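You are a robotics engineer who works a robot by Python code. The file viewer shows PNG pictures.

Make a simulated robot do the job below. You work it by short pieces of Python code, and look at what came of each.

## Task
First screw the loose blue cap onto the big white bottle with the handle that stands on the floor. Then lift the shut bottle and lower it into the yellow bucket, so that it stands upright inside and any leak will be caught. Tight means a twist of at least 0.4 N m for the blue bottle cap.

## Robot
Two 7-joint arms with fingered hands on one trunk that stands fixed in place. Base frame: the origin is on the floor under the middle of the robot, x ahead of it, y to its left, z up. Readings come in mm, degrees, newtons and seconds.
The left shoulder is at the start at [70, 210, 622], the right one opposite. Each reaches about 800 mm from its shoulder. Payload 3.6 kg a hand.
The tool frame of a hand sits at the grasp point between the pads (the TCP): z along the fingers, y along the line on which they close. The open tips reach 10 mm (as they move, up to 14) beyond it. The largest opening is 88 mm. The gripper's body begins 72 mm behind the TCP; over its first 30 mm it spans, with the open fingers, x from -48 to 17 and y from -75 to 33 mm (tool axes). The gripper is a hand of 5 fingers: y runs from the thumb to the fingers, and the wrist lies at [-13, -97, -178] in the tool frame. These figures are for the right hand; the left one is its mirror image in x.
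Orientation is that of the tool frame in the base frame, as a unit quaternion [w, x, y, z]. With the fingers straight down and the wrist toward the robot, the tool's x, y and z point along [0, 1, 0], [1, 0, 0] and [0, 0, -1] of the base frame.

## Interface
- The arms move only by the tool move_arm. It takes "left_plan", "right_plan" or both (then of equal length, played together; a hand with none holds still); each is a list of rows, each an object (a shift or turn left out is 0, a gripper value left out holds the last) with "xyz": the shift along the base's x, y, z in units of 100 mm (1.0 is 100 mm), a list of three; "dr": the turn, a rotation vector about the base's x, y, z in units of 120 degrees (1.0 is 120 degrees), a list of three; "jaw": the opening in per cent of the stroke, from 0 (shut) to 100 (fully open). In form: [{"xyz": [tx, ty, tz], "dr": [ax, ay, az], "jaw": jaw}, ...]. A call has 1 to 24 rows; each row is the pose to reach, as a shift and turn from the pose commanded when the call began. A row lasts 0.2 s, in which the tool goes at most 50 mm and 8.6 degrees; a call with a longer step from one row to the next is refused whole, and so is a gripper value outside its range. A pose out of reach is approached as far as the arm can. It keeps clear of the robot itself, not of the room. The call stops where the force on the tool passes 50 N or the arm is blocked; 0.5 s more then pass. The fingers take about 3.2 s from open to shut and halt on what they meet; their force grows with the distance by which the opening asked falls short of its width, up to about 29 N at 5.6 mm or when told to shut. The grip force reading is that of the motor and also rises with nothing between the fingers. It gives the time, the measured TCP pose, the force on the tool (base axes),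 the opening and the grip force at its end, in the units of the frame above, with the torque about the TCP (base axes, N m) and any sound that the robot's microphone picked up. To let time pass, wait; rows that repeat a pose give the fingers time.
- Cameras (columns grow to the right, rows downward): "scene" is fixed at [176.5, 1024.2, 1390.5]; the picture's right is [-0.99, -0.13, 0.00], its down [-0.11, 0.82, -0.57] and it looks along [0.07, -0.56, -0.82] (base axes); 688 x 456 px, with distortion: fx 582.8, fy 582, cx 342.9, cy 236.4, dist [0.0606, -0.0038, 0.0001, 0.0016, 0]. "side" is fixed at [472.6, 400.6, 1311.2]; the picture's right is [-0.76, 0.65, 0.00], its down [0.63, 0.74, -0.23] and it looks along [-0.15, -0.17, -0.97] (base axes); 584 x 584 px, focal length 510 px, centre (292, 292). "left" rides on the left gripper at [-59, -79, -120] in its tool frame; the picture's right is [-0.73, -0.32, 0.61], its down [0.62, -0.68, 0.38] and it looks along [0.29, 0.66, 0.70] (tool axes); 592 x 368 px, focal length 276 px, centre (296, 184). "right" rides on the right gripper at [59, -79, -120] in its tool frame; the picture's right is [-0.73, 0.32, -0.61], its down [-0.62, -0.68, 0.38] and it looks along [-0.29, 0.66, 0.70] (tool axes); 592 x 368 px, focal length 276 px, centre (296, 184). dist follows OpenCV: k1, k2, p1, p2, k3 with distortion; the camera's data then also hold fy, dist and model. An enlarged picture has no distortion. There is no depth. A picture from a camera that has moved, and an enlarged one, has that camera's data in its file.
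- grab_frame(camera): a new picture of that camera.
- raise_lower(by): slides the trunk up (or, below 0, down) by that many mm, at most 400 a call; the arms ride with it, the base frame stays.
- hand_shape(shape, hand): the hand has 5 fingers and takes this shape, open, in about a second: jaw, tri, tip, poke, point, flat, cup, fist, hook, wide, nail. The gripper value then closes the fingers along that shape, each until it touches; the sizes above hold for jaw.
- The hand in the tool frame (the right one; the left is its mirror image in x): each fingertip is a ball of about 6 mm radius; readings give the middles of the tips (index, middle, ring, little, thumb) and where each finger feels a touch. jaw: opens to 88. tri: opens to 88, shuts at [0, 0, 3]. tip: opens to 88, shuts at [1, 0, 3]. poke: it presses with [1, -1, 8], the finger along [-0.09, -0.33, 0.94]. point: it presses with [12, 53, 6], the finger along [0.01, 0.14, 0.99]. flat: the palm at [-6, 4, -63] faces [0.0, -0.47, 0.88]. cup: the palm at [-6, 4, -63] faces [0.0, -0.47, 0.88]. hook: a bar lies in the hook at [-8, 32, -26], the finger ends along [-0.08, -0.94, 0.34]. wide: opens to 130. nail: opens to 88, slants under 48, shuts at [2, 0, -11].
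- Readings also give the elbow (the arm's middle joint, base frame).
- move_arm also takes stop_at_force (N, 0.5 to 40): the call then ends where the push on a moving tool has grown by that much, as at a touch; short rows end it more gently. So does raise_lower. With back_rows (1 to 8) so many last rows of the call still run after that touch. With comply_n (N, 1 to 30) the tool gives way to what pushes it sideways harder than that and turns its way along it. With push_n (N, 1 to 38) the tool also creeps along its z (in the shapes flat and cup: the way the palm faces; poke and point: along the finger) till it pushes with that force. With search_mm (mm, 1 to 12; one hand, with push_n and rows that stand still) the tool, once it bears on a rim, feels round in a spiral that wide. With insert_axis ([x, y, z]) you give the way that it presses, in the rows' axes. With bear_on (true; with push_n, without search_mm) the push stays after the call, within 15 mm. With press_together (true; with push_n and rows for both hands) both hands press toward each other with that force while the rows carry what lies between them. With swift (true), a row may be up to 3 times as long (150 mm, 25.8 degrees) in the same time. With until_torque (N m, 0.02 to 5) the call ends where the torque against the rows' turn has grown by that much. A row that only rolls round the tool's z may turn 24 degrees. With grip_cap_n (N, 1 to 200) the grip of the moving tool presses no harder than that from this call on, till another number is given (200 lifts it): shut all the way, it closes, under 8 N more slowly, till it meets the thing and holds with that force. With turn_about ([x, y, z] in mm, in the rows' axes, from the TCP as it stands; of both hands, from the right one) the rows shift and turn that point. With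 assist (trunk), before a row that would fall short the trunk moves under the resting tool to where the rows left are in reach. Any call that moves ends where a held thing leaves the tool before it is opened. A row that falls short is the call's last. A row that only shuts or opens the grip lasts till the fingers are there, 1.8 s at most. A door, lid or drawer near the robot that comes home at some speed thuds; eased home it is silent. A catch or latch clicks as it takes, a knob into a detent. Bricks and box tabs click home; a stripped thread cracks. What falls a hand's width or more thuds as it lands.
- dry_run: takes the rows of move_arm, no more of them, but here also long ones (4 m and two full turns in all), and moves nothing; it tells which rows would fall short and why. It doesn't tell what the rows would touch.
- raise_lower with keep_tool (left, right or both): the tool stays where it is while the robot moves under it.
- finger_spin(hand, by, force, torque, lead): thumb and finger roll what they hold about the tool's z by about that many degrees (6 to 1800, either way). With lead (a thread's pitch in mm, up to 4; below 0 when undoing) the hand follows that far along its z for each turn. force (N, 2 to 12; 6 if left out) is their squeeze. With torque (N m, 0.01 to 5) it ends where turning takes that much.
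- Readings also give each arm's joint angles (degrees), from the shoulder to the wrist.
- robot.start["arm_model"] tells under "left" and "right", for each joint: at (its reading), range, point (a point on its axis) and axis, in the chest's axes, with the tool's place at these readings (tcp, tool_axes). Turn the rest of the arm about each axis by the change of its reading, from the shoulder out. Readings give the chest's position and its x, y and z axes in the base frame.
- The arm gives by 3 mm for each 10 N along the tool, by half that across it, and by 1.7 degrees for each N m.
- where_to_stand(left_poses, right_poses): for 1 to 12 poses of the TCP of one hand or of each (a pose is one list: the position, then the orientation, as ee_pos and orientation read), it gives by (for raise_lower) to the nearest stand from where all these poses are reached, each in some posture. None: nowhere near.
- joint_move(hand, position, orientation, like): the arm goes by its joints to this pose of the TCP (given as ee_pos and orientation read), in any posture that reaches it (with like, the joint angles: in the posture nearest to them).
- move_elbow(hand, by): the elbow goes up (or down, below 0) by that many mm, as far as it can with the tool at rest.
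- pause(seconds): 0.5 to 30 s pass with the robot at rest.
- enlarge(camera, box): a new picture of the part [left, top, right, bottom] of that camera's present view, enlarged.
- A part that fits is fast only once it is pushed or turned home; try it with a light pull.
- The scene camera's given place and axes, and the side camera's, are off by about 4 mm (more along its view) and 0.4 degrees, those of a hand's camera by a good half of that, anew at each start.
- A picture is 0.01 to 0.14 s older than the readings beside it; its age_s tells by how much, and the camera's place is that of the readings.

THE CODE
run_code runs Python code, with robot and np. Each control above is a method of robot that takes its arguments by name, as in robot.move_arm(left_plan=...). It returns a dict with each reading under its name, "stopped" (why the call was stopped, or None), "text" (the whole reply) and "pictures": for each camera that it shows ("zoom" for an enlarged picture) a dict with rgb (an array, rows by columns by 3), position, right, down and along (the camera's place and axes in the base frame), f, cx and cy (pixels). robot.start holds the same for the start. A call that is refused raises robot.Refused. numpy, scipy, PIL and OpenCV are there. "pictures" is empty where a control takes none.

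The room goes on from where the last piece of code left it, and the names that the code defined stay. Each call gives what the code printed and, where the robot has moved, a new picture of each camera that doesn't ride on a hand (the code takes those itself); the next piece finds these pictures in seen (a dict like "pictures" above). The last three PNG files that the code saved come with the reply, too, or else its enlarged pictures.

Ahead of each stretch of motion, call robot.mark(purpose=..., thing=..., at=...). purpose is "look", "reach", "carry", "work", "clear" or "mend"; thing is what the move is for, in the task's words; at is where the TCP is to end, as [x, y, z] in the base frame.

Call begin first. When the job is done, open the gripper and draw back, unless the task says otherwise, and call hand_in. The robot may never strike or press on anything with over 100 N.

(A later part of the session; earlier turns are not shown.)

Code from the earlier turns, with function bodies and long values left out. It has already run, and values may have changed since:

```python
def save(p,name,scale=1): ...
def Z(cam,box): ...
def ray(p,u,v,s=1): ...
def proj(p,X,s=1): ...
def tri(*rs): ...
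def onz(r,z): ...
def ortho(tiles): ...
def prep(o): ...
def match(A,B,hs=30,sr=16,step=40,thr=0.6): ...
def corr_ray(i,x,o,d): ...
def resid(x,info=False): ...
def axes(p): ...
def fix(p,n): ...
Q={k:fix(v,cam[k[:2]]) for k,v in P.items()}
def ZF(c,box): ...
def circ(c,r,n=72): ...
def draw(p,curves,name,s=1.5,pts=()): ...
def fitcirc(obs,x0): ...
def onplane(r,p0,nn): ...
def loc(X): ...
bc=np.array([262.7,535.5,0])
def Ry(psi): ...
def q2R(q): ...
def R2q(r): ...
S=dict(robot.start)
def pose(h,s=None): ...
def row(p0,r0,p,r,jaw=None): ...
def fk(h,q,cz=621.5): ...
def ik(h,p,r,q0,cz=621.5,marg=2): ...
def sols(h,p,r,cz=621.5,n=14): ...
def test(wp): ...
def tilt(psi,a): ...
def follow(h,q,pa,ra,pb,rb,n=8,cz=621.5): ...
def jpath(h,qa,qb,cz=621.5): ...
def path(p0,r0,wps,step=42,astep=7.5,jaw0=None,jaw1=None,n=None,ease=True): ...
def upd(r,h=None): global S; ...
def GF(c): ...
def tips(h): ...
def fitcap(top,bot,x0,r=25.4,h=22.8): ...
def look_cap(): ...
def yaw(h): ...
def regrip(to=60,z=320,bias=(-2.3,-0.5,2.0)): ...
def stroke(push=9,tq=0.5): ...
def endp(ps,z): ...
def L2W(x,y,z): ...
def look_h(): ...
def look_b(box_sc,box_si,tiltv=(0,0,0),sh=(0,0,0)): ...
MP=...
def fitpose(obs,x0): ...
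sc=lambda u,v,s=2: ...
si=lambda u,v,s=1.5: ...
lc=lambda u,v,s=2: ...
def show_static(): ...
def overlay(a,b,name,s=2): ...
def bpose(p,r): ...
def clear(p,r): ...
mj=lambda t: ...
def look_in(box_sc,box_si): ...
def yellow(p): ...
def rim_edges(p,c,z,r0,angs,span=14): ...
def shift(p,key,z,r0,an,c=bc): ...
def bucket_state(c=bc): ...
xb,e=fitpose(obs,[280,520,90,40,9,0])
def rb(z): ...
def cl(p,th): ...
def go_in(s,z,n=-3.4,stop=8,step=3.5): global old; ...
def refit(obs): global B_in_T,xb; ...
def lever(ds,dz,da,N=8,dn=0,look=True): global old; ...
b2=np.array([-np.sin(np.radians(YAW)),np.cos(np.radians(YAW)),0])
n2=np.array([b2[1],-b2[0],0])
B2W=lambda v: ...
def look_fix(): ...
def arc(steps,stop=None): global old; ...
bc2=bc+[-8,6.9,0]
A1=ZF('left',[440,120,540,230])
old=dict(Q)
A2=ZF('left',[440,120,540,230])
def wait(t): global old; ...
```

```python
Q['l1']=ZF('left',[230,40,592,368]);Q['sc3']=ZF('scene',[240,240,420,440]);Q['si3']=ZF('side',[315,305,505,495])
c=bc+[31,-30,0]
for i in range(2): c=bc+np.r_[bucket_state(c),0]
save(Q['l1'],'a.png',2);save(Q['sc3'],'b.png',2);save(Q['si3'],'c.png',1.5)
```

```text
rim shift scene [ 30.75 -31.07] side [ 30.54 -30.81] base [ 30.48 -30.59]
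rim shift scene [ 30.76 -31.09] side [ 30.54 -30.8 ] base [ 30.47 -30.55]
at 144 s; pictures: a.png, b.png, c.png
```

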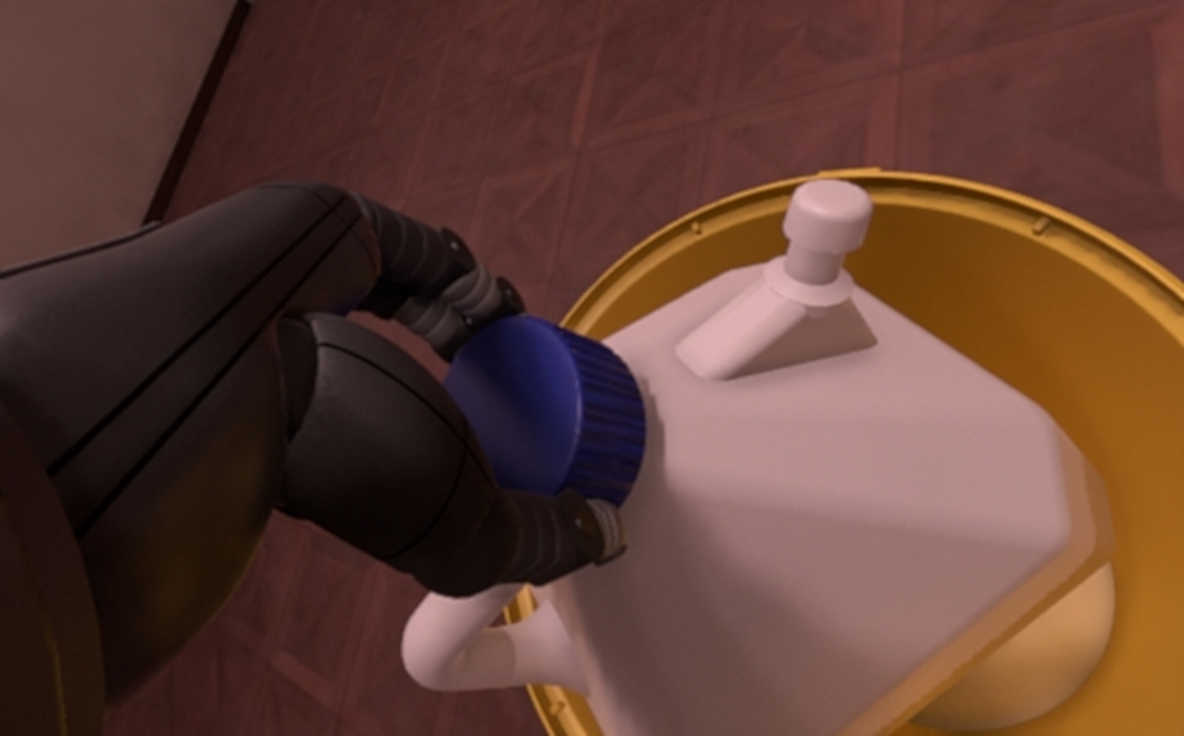

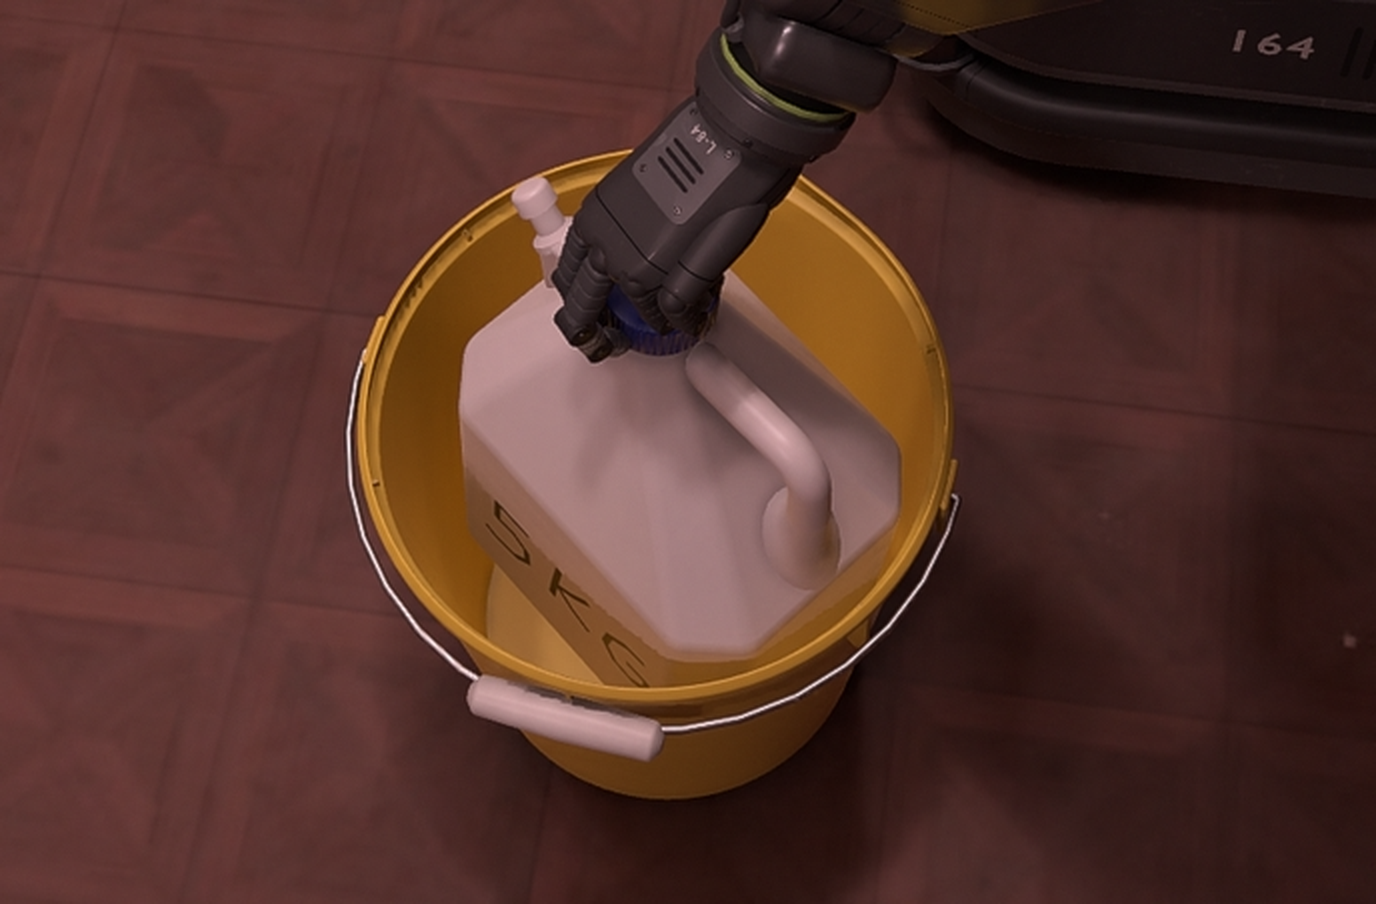

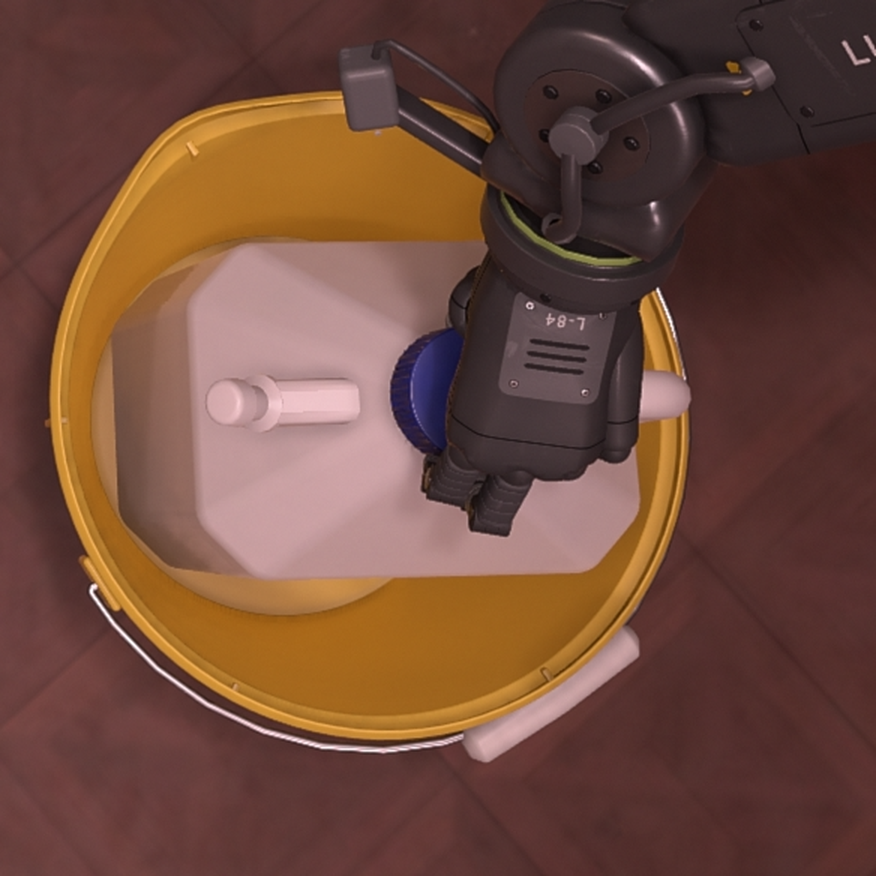

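```python
bc2=c.copy()
MP['b6']=(-46.5,-73.8,16.5);MP['b7']=(46.5,-73.8,16.5);MP['b8']=(70,-50,16)
xb[4]=-5
refit([('foot',sc(823,586)),('spout',si(220,402)),('spout',sc(530,187)),('spout',lc(832,196)),('s5',lc(1068,545)),('s6',lc(1049,414)),('s5',si(244,243)),('s8',si(259,576)),('s8',sc(460,411)),('s7',sc(466,346)),('s1',si(587,572)),('s4',sc(901,450)),('s2',si(639,512)),('s6',si(190,299)),('s7',si(199,521)),('b6',si(113,328)),('b7',si(119,517)),('b8',si(172,567)),('b8',sc(470,535))])
pl,rl=pose('left');print((pl-bc2)@b2,(pl-bc2)@n2,(bc2-bc)@b2,(bc2-bc)@n2)
# bucket yaw from the small rib at its lip
for nm,r_,cc in (('start',ray(Q['si_bucket'],281,128,1.5),bc),('now',si(192,149),bc2)):
    v=onz(r_,248)-cc;print(nm,np.degrees(np.arctan2(v[1],v[0])))
```

```text
[312.83 490.76  80.29  50.4   -6.11  -0.02] [0.28 0.62 1.41 2.73 1.66 0.99 1.39 0.99 0.55 1.48 0.58 1.22 0.4  1.75 1.66 0.69 0.96 1.38 1.22]
tcp in bottle [  0.15   3.5  315.27]
[[249.29 603.02  83.49 107.88   0.63]
 [190.64 532.14  83.46 106.35   2.15]
 [338.5  409.81 104.01 104.95   5.51]
 [397.14 480.69 104.05 106.5    3.97]
 [324.1  421.64 278.02  88.44  38.67]
 [382.74 492.52 278.05  90.2   36.91]]
13.33443232192344 1.0270463920802642 -43.52183767421627 -1.7274449188947967
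start -105.65816064011362
now -98.20285577031595
at 144 s; pictures: none, as the robot has not moved
```

```python
robot.mark(purpose='mend',thing='yellow bucket',at=(pl+b2*60+[0,0,6]).tolist())
N=14
st=[(60*k,1.7*k,6*min(1,k*2),1.0*k) for k in [mj((i+0.8)/(N+1.6))/mj((N+0.8)/(N+1.6)) for i in range(1,N+1)]]
bc2=bc+b2*5
arc(st)
c=bc2
for i in range(2): c=bc+np.r_[bucket_state(c),0]
bc2=c;pl,rl=pose('left');print((pl-bc2)@b2,(pl-bc2)@n2,(bc2-bc)@b2,(bc2-bc)@n2)
```

```text
t 146.8 stopped: None
   time_s: 146.8
   left_ee_pos: [242.0, 556.1, 401.3]
   left_orientation: [-0.015, 0.408, 0.913, 0.009]
   left_contact_force: [0.1, 0.2, -21.1]
   left_ft_torque: [-0.04, 0.0, -0.01]
   left_opening: 35.0
   left_grasp_force: 29.5
   left_shape: tri
   left_fingertips: [[-7.2, 27.9, 3.1], [7.0, 28.2, 3.4], [21.8, -3.9, -55.3], [31.4, -4.8, -58.4], [-2.1, -26.4, 2.7]]
   left_touch: [[-6.4, 25.1, 4.2], [5.6, 25.1, 3.7], -, -, [-3.0, -24.0, 2.7]]
   left_joint angles: [48.6, 102.8, -112.4, 111.8, -6.7, -35.1, 126.5]
   left_elbow: [31.7, 517.1, 841.0]
   left joints allow a turn about the tool's z of: [100.0, -110.0]
   trunk travel left (down, up): [-358.0, 582.0]
   chest position: [2.7, 2.8, 822.0]
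   chest axes: [[1.0, 0.0, -0.0027], [0.0, 1.0, -0.0036], [0.0027, 0.0036, 1.0]]
s,n,z 24.18818784080431 0.9485202000612442 401.3 F b,n,z 0.06326430185058265 0.21447057633008396 -21.1 M -0.02727993440249994 0.029254148064766818 -0.01
rim shift scene [-6.28  6.47] side [-6.58  6.92] base [-6.65  7.14]
rim shift scene [-6.28  6.47] side [-6.58  6.92] base [-6.65  7.14]
rim shift scene [-6.29  6.56] side [-6.53  6.98] base [-6.5   6.81]
19.882192064844695 0.36913558766132504 9.30599577595961 0.5793846123998918
at 147 s; pictures: scene, side, a.png, b.png, c.png
```

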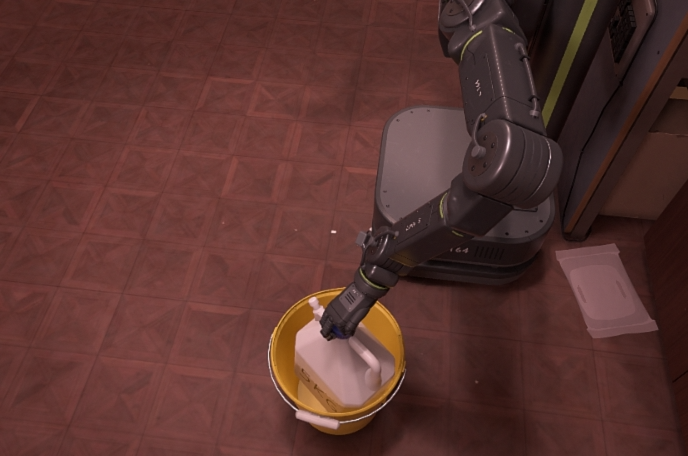

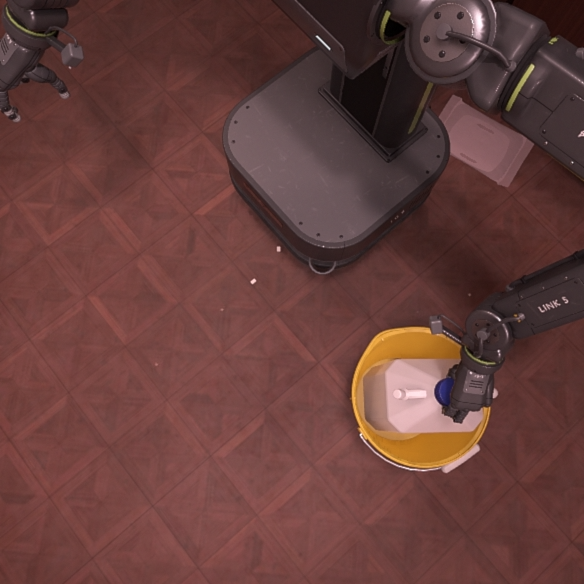

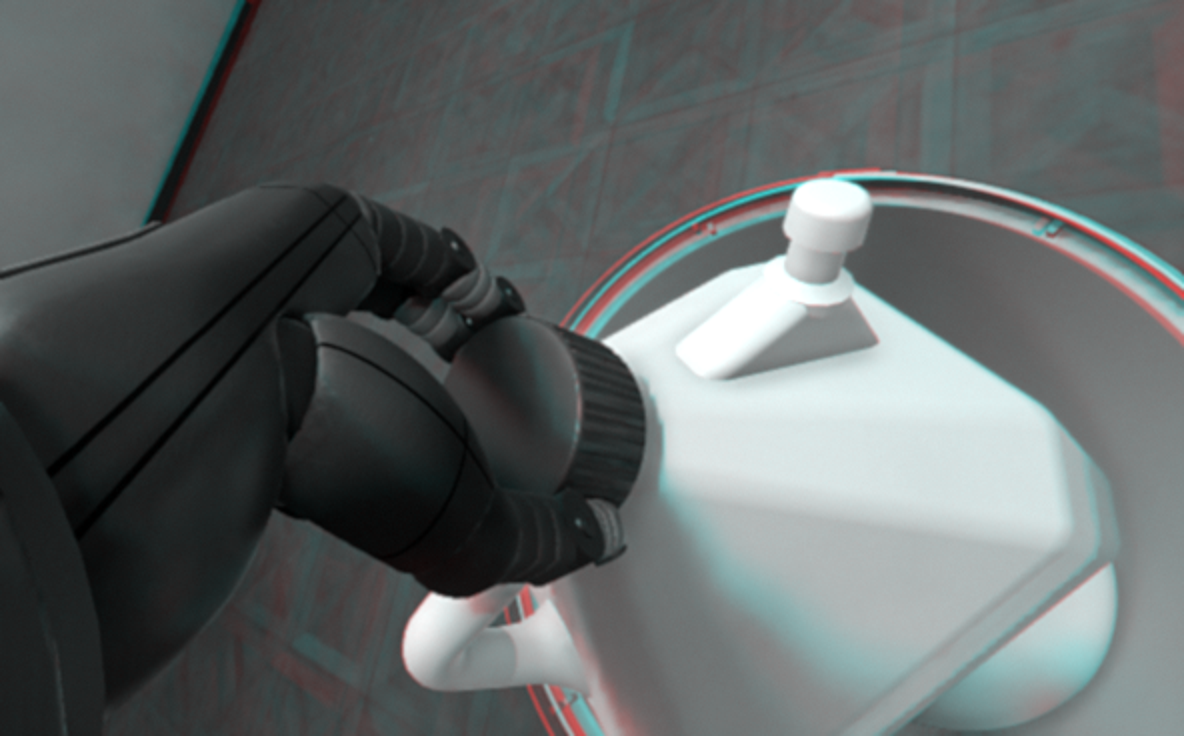

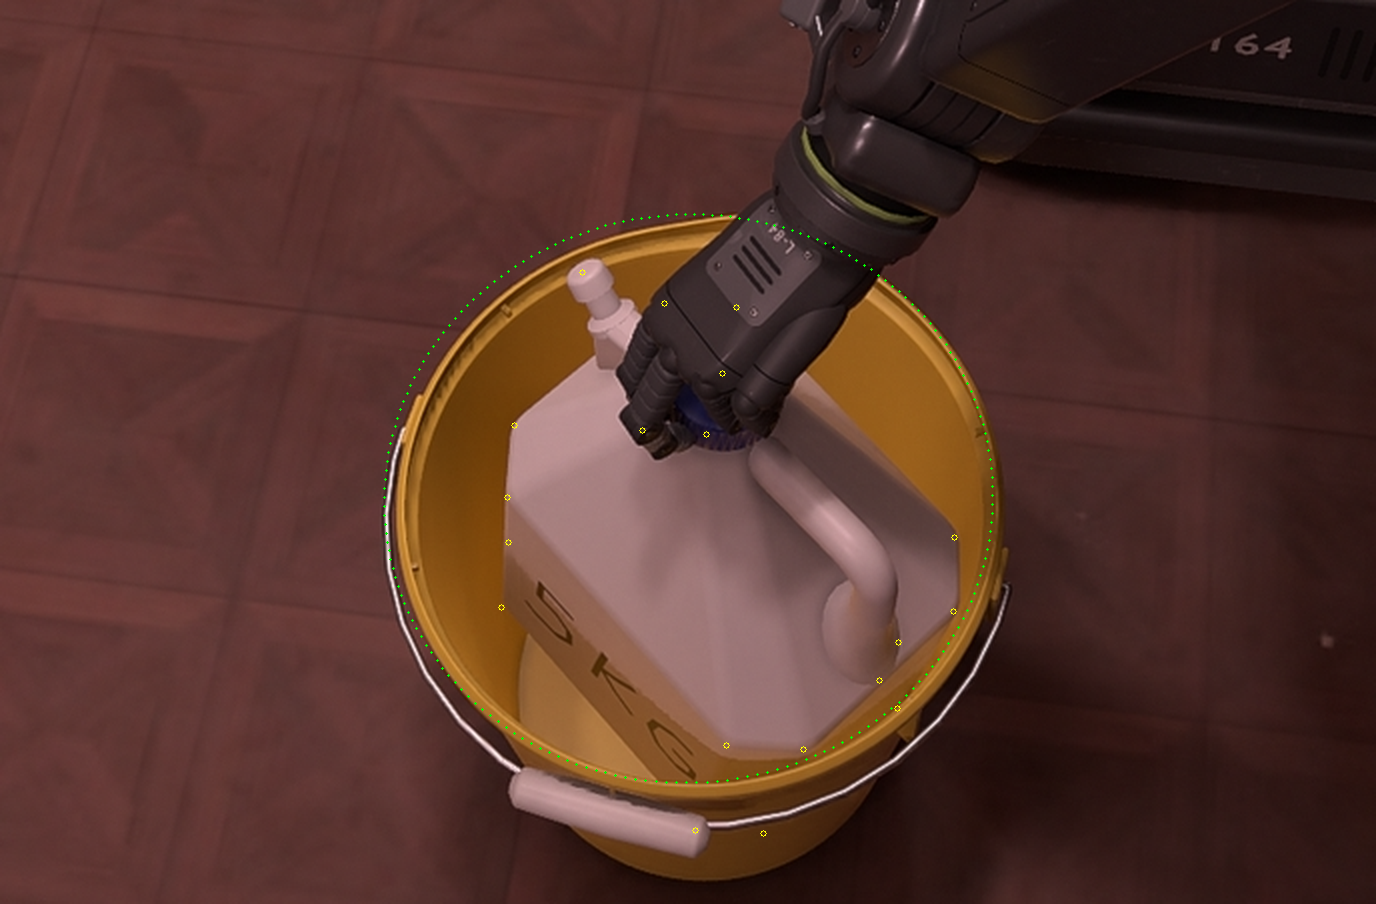

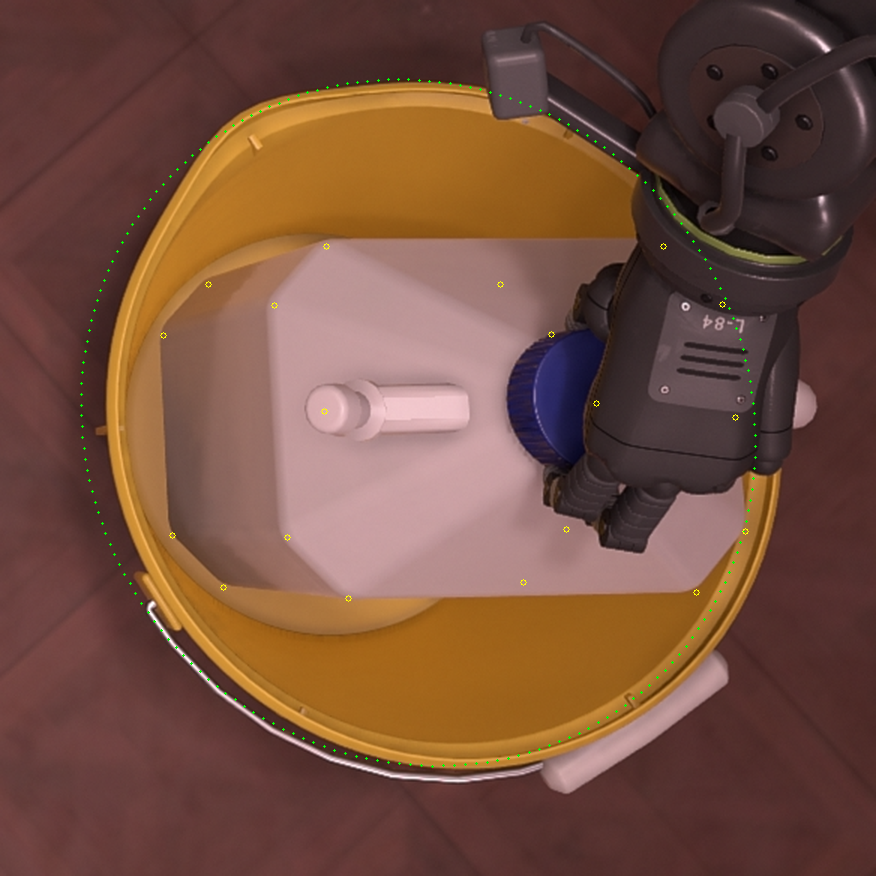

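```python
YAW=50;b2=np.array([-np.sin(np.radians(YAW)),np.cos(np.radians(YAW)),0]);n2=np.array([b2[1],-b2[0],0])
pl,rl=pose('left');n0=(pl-bc2)@n2;print((pl-bc2)@b2,n0)
robot.mark(purpose='carry',thing='big white bottle with the handle',at=(pl-b2*47+[0,0,-11]).tolist())
ss=[-2,-6,-13,-22,-32,-41.5,-46,-47];zs=[0,0,0,-.5,-2.5,-7.5,-13,-15]
bc2=bc2-b2*7
arc([(s,n0*s/47,z,4*s/47) for s,z in zip(ss,zs)])
c=bc2
for i in range(2): c=bc+np.r_[bucket_state(c),0]
bc2=c;pl,rl=pose('left');print((pl-bc2)@b2,(pl-bc2)@n2,(bc2-bc)@b2,(bc2-bc)@n2)
save(Q['l1'],'a.png',2)
```

```text
19.83562514765338 1.4091832340871027
t 148.8 stopped: None
   time_s: 148.8
   left_ee_pos: [276.5, 526.3, 387.9]
   left_orientation: [-0.05, 0.406, 0.912, 0.016]
   left_contact_force: [-3.5, 1.0, -13.3]
   left_ft_torque: [-0.08, 0.04, 0.06]
   left_opening: 35.0
   left_grasp_force: 29.1
   left_shape: tri
   left_fingertips: [[-7.2, 27.9, 3.1], [8.3, 28.3, 3.2], [21.8, -3.9, -55.3], [31.4, -4.8, -58.4], [-2.1, -26.4, 2.7]]
   left_touch: [[-6.9, 25.0, 2.9], [5.5, 25.5, 3.8], -, -, [-2.7, -24.1, 3.3]]
   left_joint angles: [47.0, 95.3, -107.0, 112.9, 4.1, -45.4, 117.3]
   left_elbow: [62.9, 518.9, 815.6]
   left joints allow a turn about the tool's z of: [330.0, -100.0]
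   trunk travel left (down, up): [-358.0, 582.0]
   chest position: [2.4, 2.0, 822.2]
   chest axes: [[1.0, 0.0002, -0.0022], [-0.0002, 1.0, -0.0026], [0.0022, 0.0026, 1.0]]
s,n,z -18.747978908610246 0.7572313633271303 387.9 F b,n,z 3.3239431606029624 -1.4837121907839097 -13.3 M -0.02078123105016403 0.08699505983697982 0.06
rim shift scene [0.08 1.81] side [-0.2   1.91] base [-0.42  1.83]
rim shift scene [0.08 1.81] side [-0.2   1.91] base [-0.42  1.83]
rim shift scene [0.12 1.84] side [-0.18  1.92] base [-0.48  1.79]
-17.718039294404985 0.4046999991282702 1.2329799702468884 1.418160137851347
at 149 s; pictures: scene, side, b.png, c.png, a.png
```

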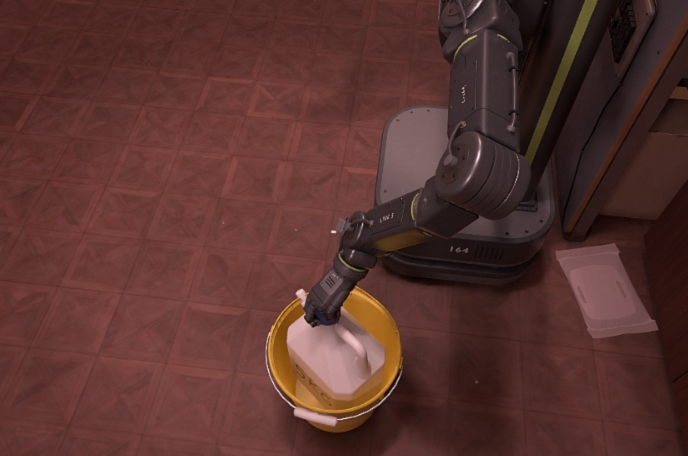

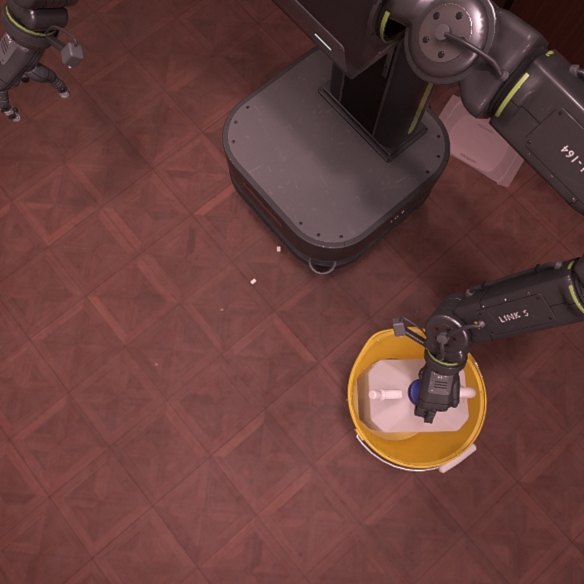

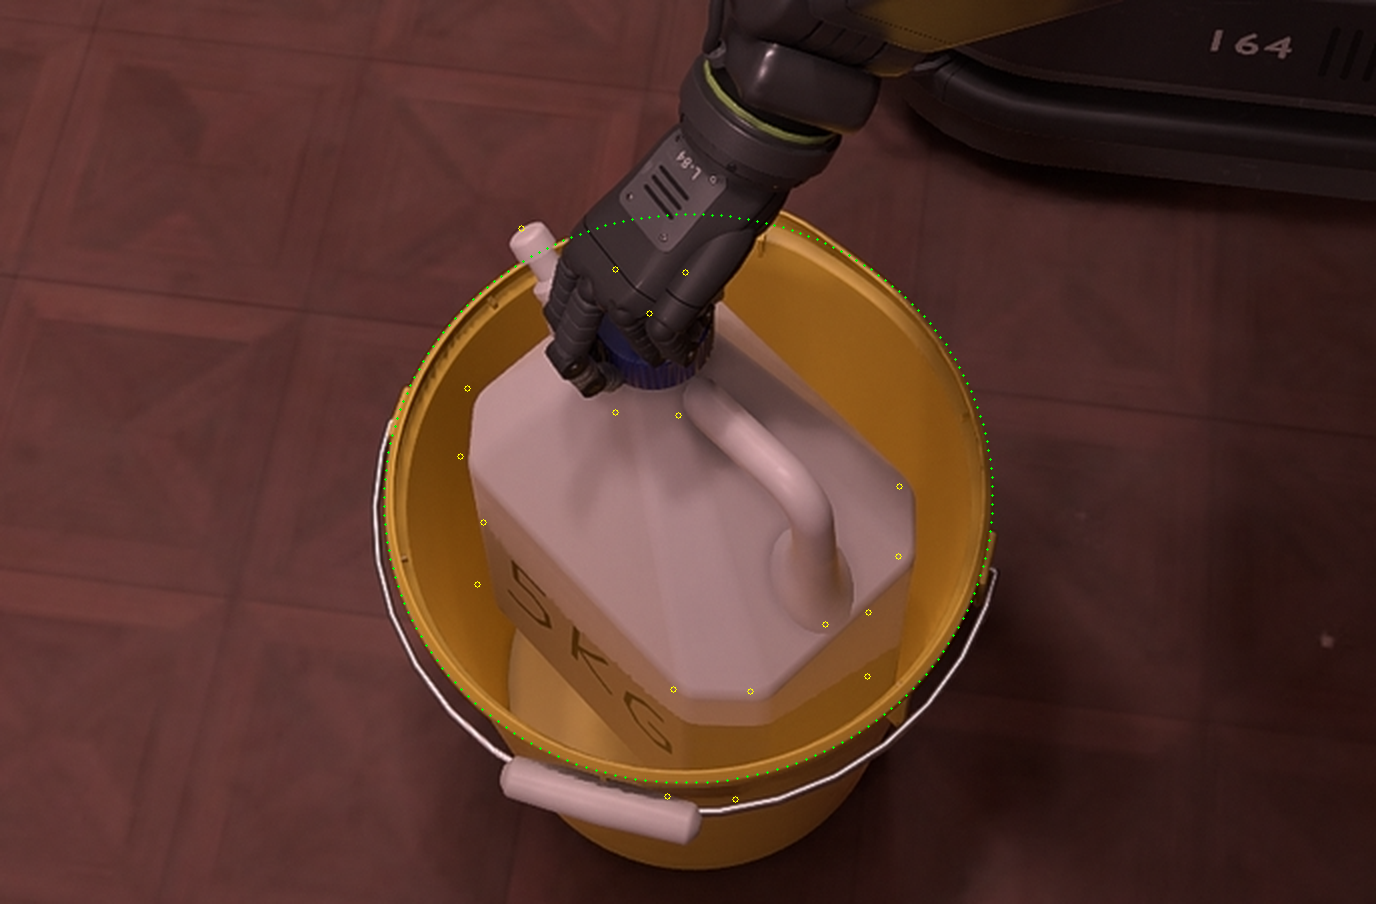

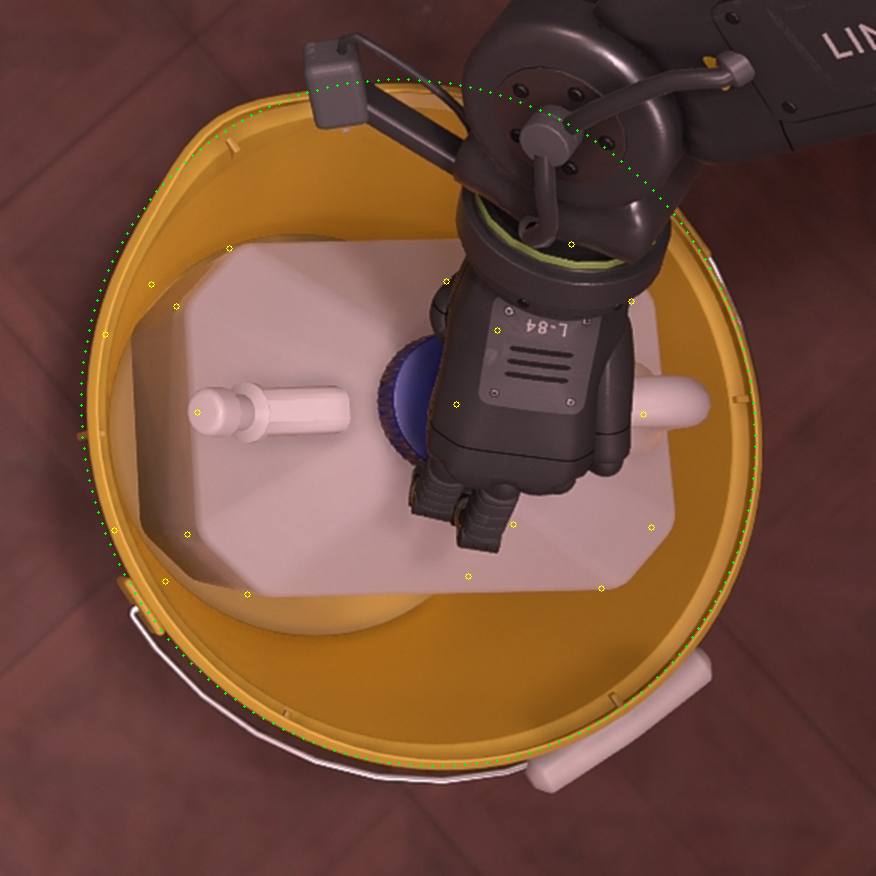

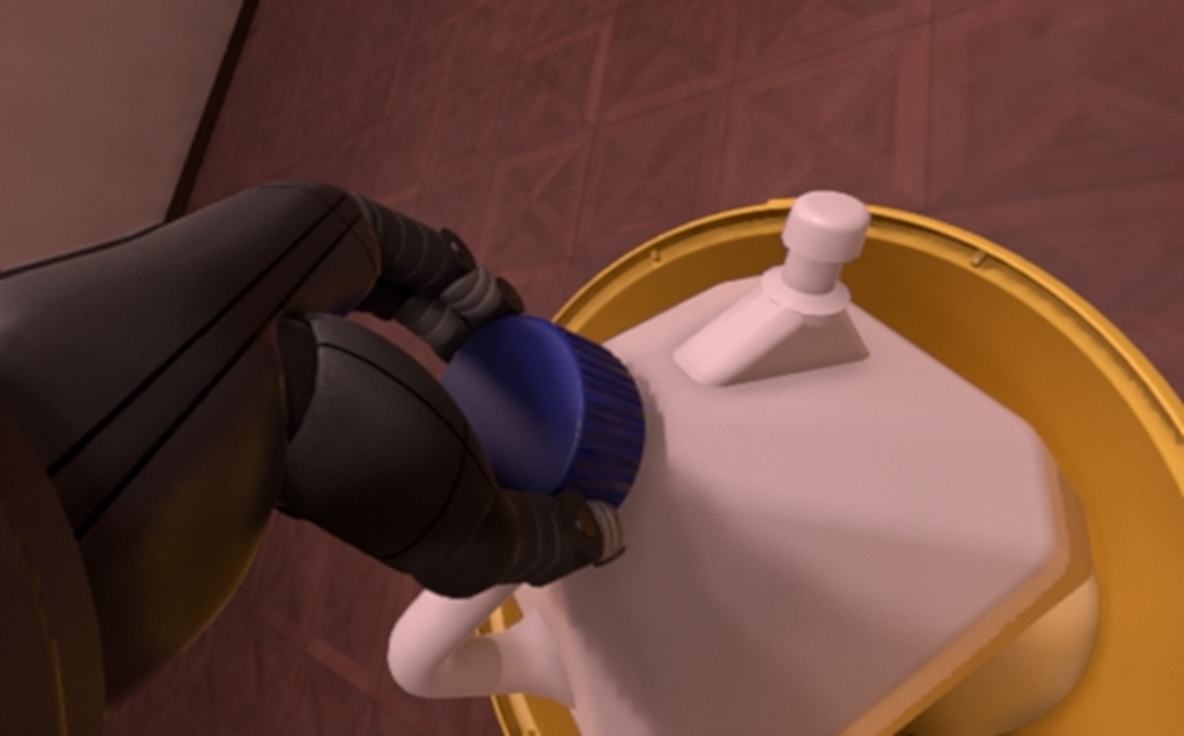

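```python
rows=[{'xyz':((b2*0.6-n2*0.2+[0,0,-4.3])*t/100).tolist()} for t in (.35,.7,1)]
upd(robot.move_arm(left_plan=rows),'left')
F=np.array(S['left_contact_force'])
assert abs(F[2])<7
pl,rl=pose('left')
robot.mark(purpose='clear',thing='big white bottle with the handle',at=[380,400,540])
upd(robot.move_arm(left_plan=[{'jaw':76}]),'left')
```

```text
t 149.7 stopped: None
   time_s: 149.7
   left_ee_pos: [276.9, 526.5, 386.7]
   left_orientation: [-0.049, 0.407, 0.912, 0.018]
   left_contact_force: [-1.8, 0.7, -1.9]
   left_ft_torque: [-0.06, 0.03, 0.08]
   left_opening: 35.1
   left_grasp_force: 29.0
   left_shape: tri
   left_fingertips: [[-7.2, 27.9, 3.1], [8.8, 27.2, 4.1], [21.8, -3.9, -55.3], [31.4, -4.8, -58.4], [-2.1, -26.4, 2.7]]
   left_touch: [[-7.0, 24.7, 2.6], [7.8, 24.9, 4.2], -, -, [-2.6, -23.9, 2.6]]
   left_joint angles: [46.8, 95.0, -107.1, 112.5, 3.7, -45.4, 117.9]
   left_elbow: [65.8, 518.6, 812.2]
   left joints allow a turn about the tool's z of: [330.0, -100.0]
   trunk travel left (down, up): [-358.0, 582.0]
   chest position: [2.3, 1.7, 821.5]
   chest axes: [[1.0, -0.0001, -0.0017], [0.0001, 1.0, -0.0013], [0.0017, 0.0013, 1.0]]
t 152.7 stopped: None
   time_s: 152.7
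   left_ee_pos: [275.1, 525.6, 389.3]
   left_orientation: [-0.049, 0.408, 0.912, 0.018]
   left_contact_force: [0.6, 0.4, -0.1]
   left_mean force: [0.17, 0.39, -3.84]
   left_ft_torque: [0.02, 0.01, 0.01]
   left_opening: 67.2
   left_grasp_force: 0.1
   left_shape: tri
   left_fingertips: [[-7.4, 38.9, 3.7], [7.9, 38.8, 2.9], [20.8, -5.1, -48.1], [29.9, -7.3, -51.5], [0.3, -40.2, 1.9]]
   left_joint angles: [46.7, 95.4, -106.8, 113.0, 4.0, -45.5, 117.4]
   left_elbow: [59.5, 518.4, 816.4]
   left joints allow a turn about the tool's z of: [340.0, -60.0]
   trunk travel left (down, up): [-357.0, 583.0]
   chest position: [2.3, 1.4, 821.4]
   chest axes: [[1.0, 0.0, -0.0017], [0.0, 1.0, -0.0009], [0.0017, 0.0009, 1.0]]
at 153 s; pictures: scene, side
```

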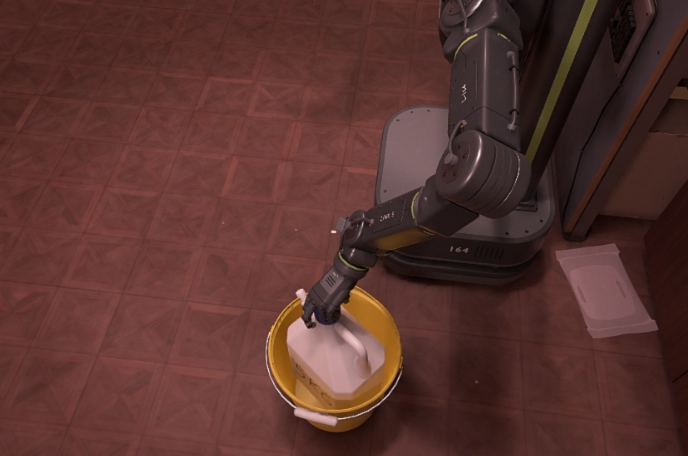

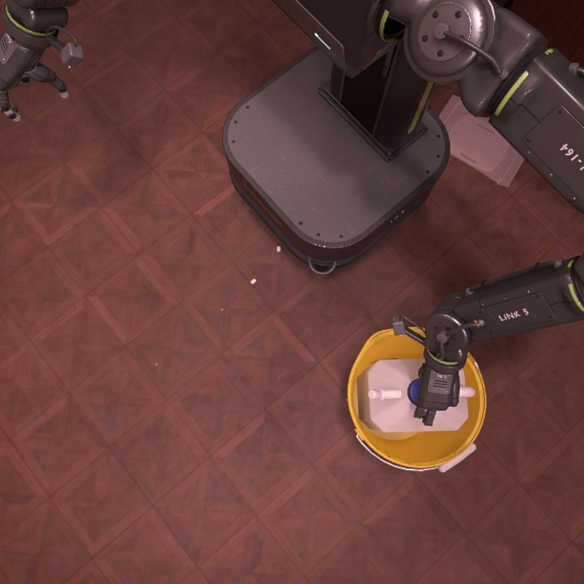

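```python
pl,rl=pose('left')
E=np.array([320,400,530.])
robot.mark(purpose='clear',thing='big white bottle with the handle',at=E.tolist())
rows=path(pl,rl,[(pl+[1,-2,50],rl),(E,Ry(25))],step=36,jaw0=76,jaw1=100)
d=robot.dry_run(left_plan=rows)['text'];print(d);assert d.startswith('every')
upd(robot.move_arm(left_plan=rows))
Q['sc3']=ZF('scene',[250,260,420,440]);Q['si3']=ZF('side',[330,310,510,490])
bc2=bc+np.r_[bucket_state(bc2),0]
save(Q['sc3'],'b.png',2);save(Q['si3'],'c.png',1.5)
Q['sc5']=ZF('scene',[300,290,360,340]);save(Q['sc5'],'a.png',1.5)
```

```text
every row is in reach
left fingertips at the last pose, as now bent (base frame): [[359.0, 409.0, 518.0], [353.0, 423.0, 519.0], [308.0, 416.0, 570.0], [302.0, 423.0, 574.0], [285.0, 382.0, 520.0]]
t 154.9 stopped: None
   time_s: 154.9
   left_ee_pos: [321.1, 401.0, 520.9]
   left_orientation: [-0.002, 0.537, 0.844, 0.001]
   left_contact_force: [-0.3, 1.0, 0.0]
   left_ft_torque: [0.01, 0.0, 0.01]
   left_opening: 87.3
   left_grasp_force: 0.0
   left_shape: tri
   left_fingertips: [[-6.7, 48.5, 2.8], [6.8, 50.6, 2.5], [20.8, -4.9, -47.7], [29.9, -7.3, -51.5], [-0.1, -49.7, 1.2]]
   left_joint angles: [48.9, 106.0, -87.2, 141.0, 21.5, -52.5, 93.1]
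   left_elbow: [26.6, 513.0, 857.7]
   right_ee_pos: [471.6, -192.8, 630.0]
   right_orientation: [0.002, 0.798, 0.603, 0.001]
   right_contact_force: [-0.5, 0.4, 0.3]
   right_ft_torque: [0.0, -0.02, 0.02]
   right_opening: 65.1
   right_grasp_force: 0.0
   right_shape: tri
   right_fingertips: [[7.8, 38.7, 4.0], [-6.1, 39.1, 3.5], [-21.1, -6.2, -46.9], [-30.4, -7.0, -52.2], [-0.3, -39.4, 2.1]]
   right_joint angles: [126.5, 45.9, -135.1, 130.2, -121.9, 66.6, -73.5]
   right_elbow: [268.4, -415.9, 939.8]
   left joints allow a turn about the tool's z of: [340.0, -30.0]
   trunk travel left (down, up): [-357.0, 583.0]
   chest position: [2.2, 1.3, 821.4]
   chest axes: [[1.0, 0.0, -0.0016], [0.0, 1.0, -0.0007], [0.0016, 0.0007, 1.0]]
rim shift scene [-0.02  1.19] side [-0.17  1.37] base [-0.46  1.05]
at 155 s; pictures: scene, side, b.png, c.png, a.png
```

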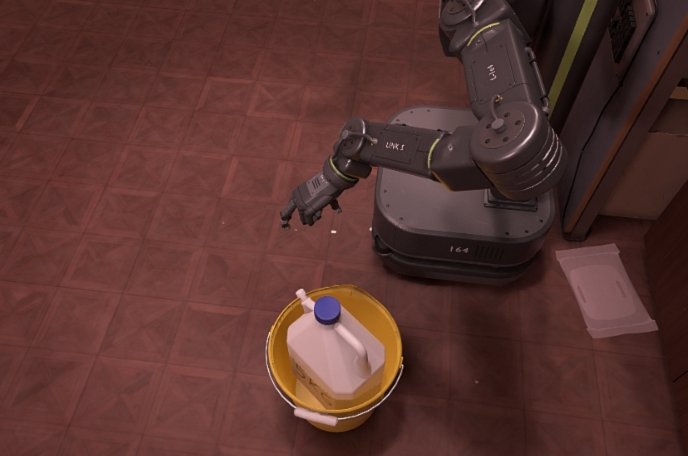

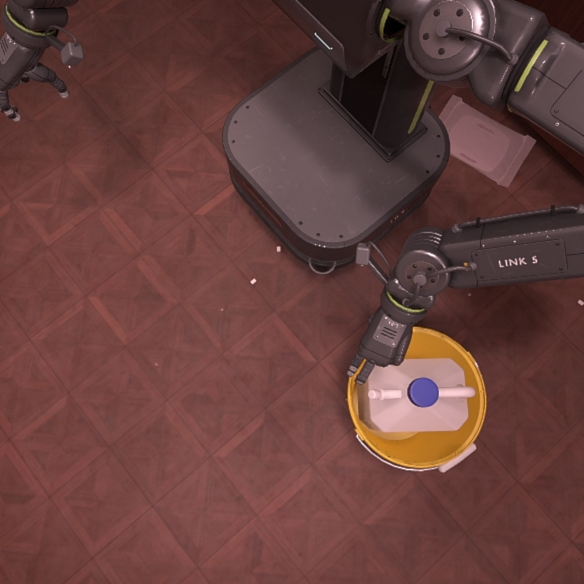

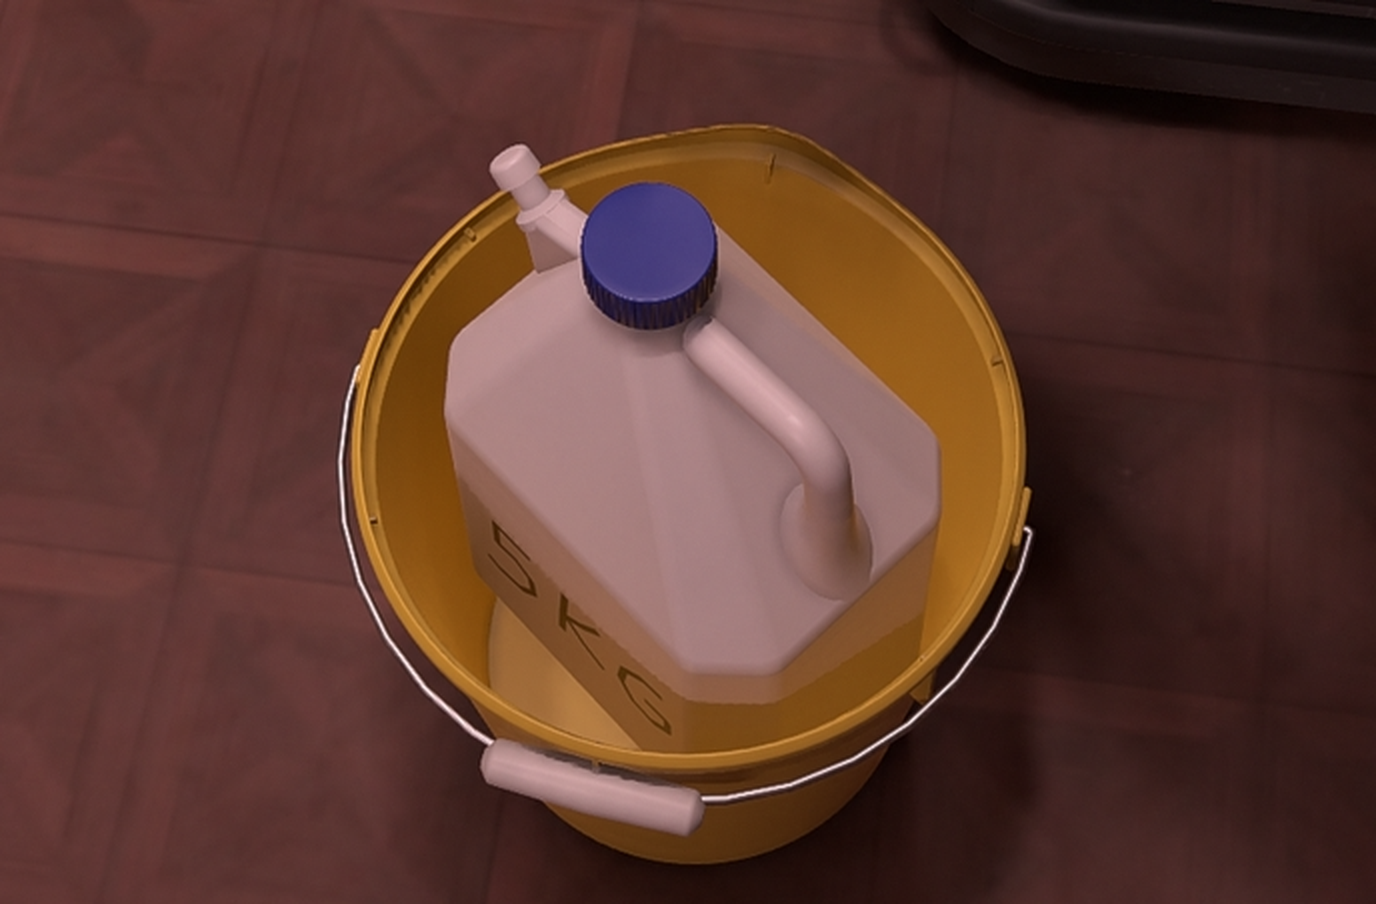

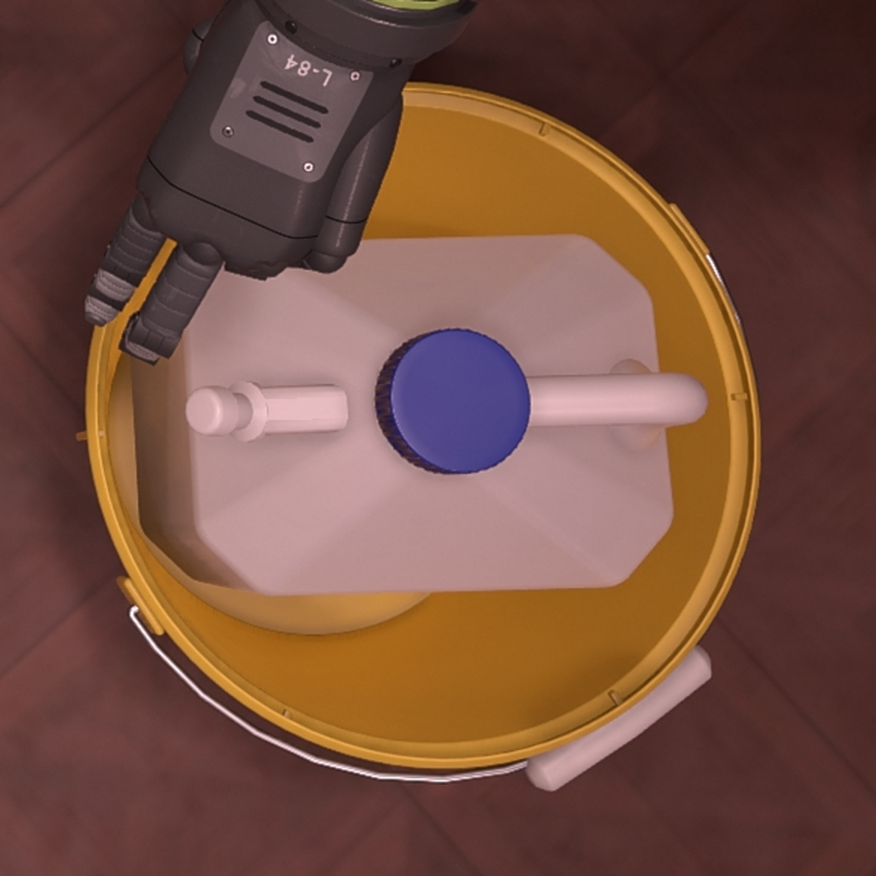

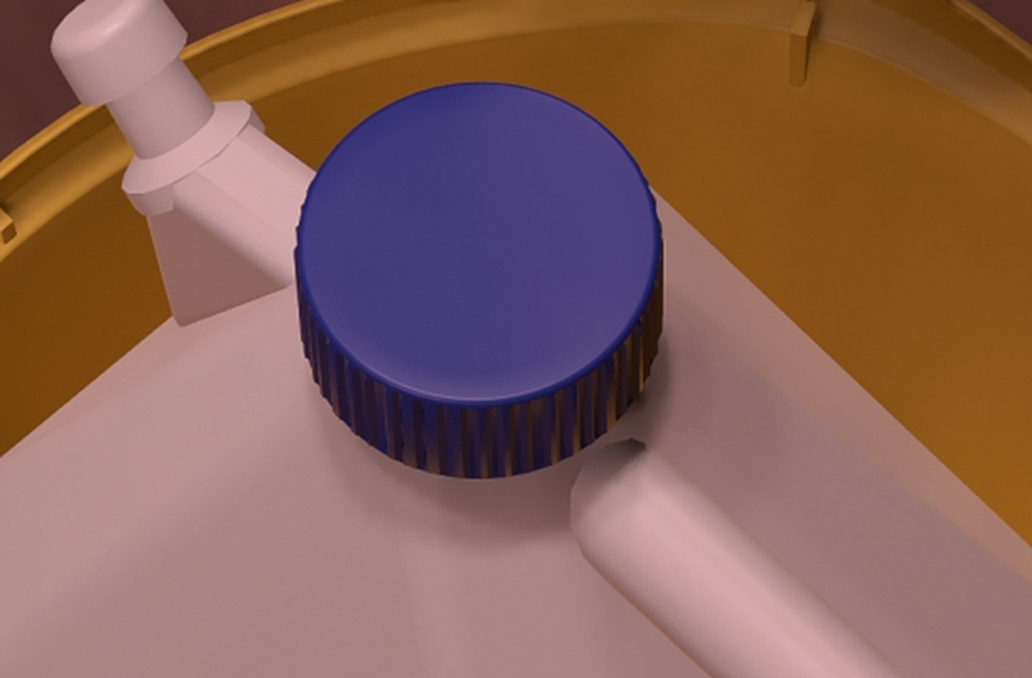

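```python
from PIL import Image
for c in ("scene","side"):
    r = robot.grab_frame(camera=c)
    im = Image.fromarray(np.asarray(r["pictures"][c]["rgb"]).astype("uint8"))
    im = im.resize((im.width*2, im.height*2), Image.LANCZOS)
    im.save(f"final_{c}.png")
print(r["text"][:1500])
```

```text
taken
at 155 s; pictures: final_scene.png, final_side.png
```

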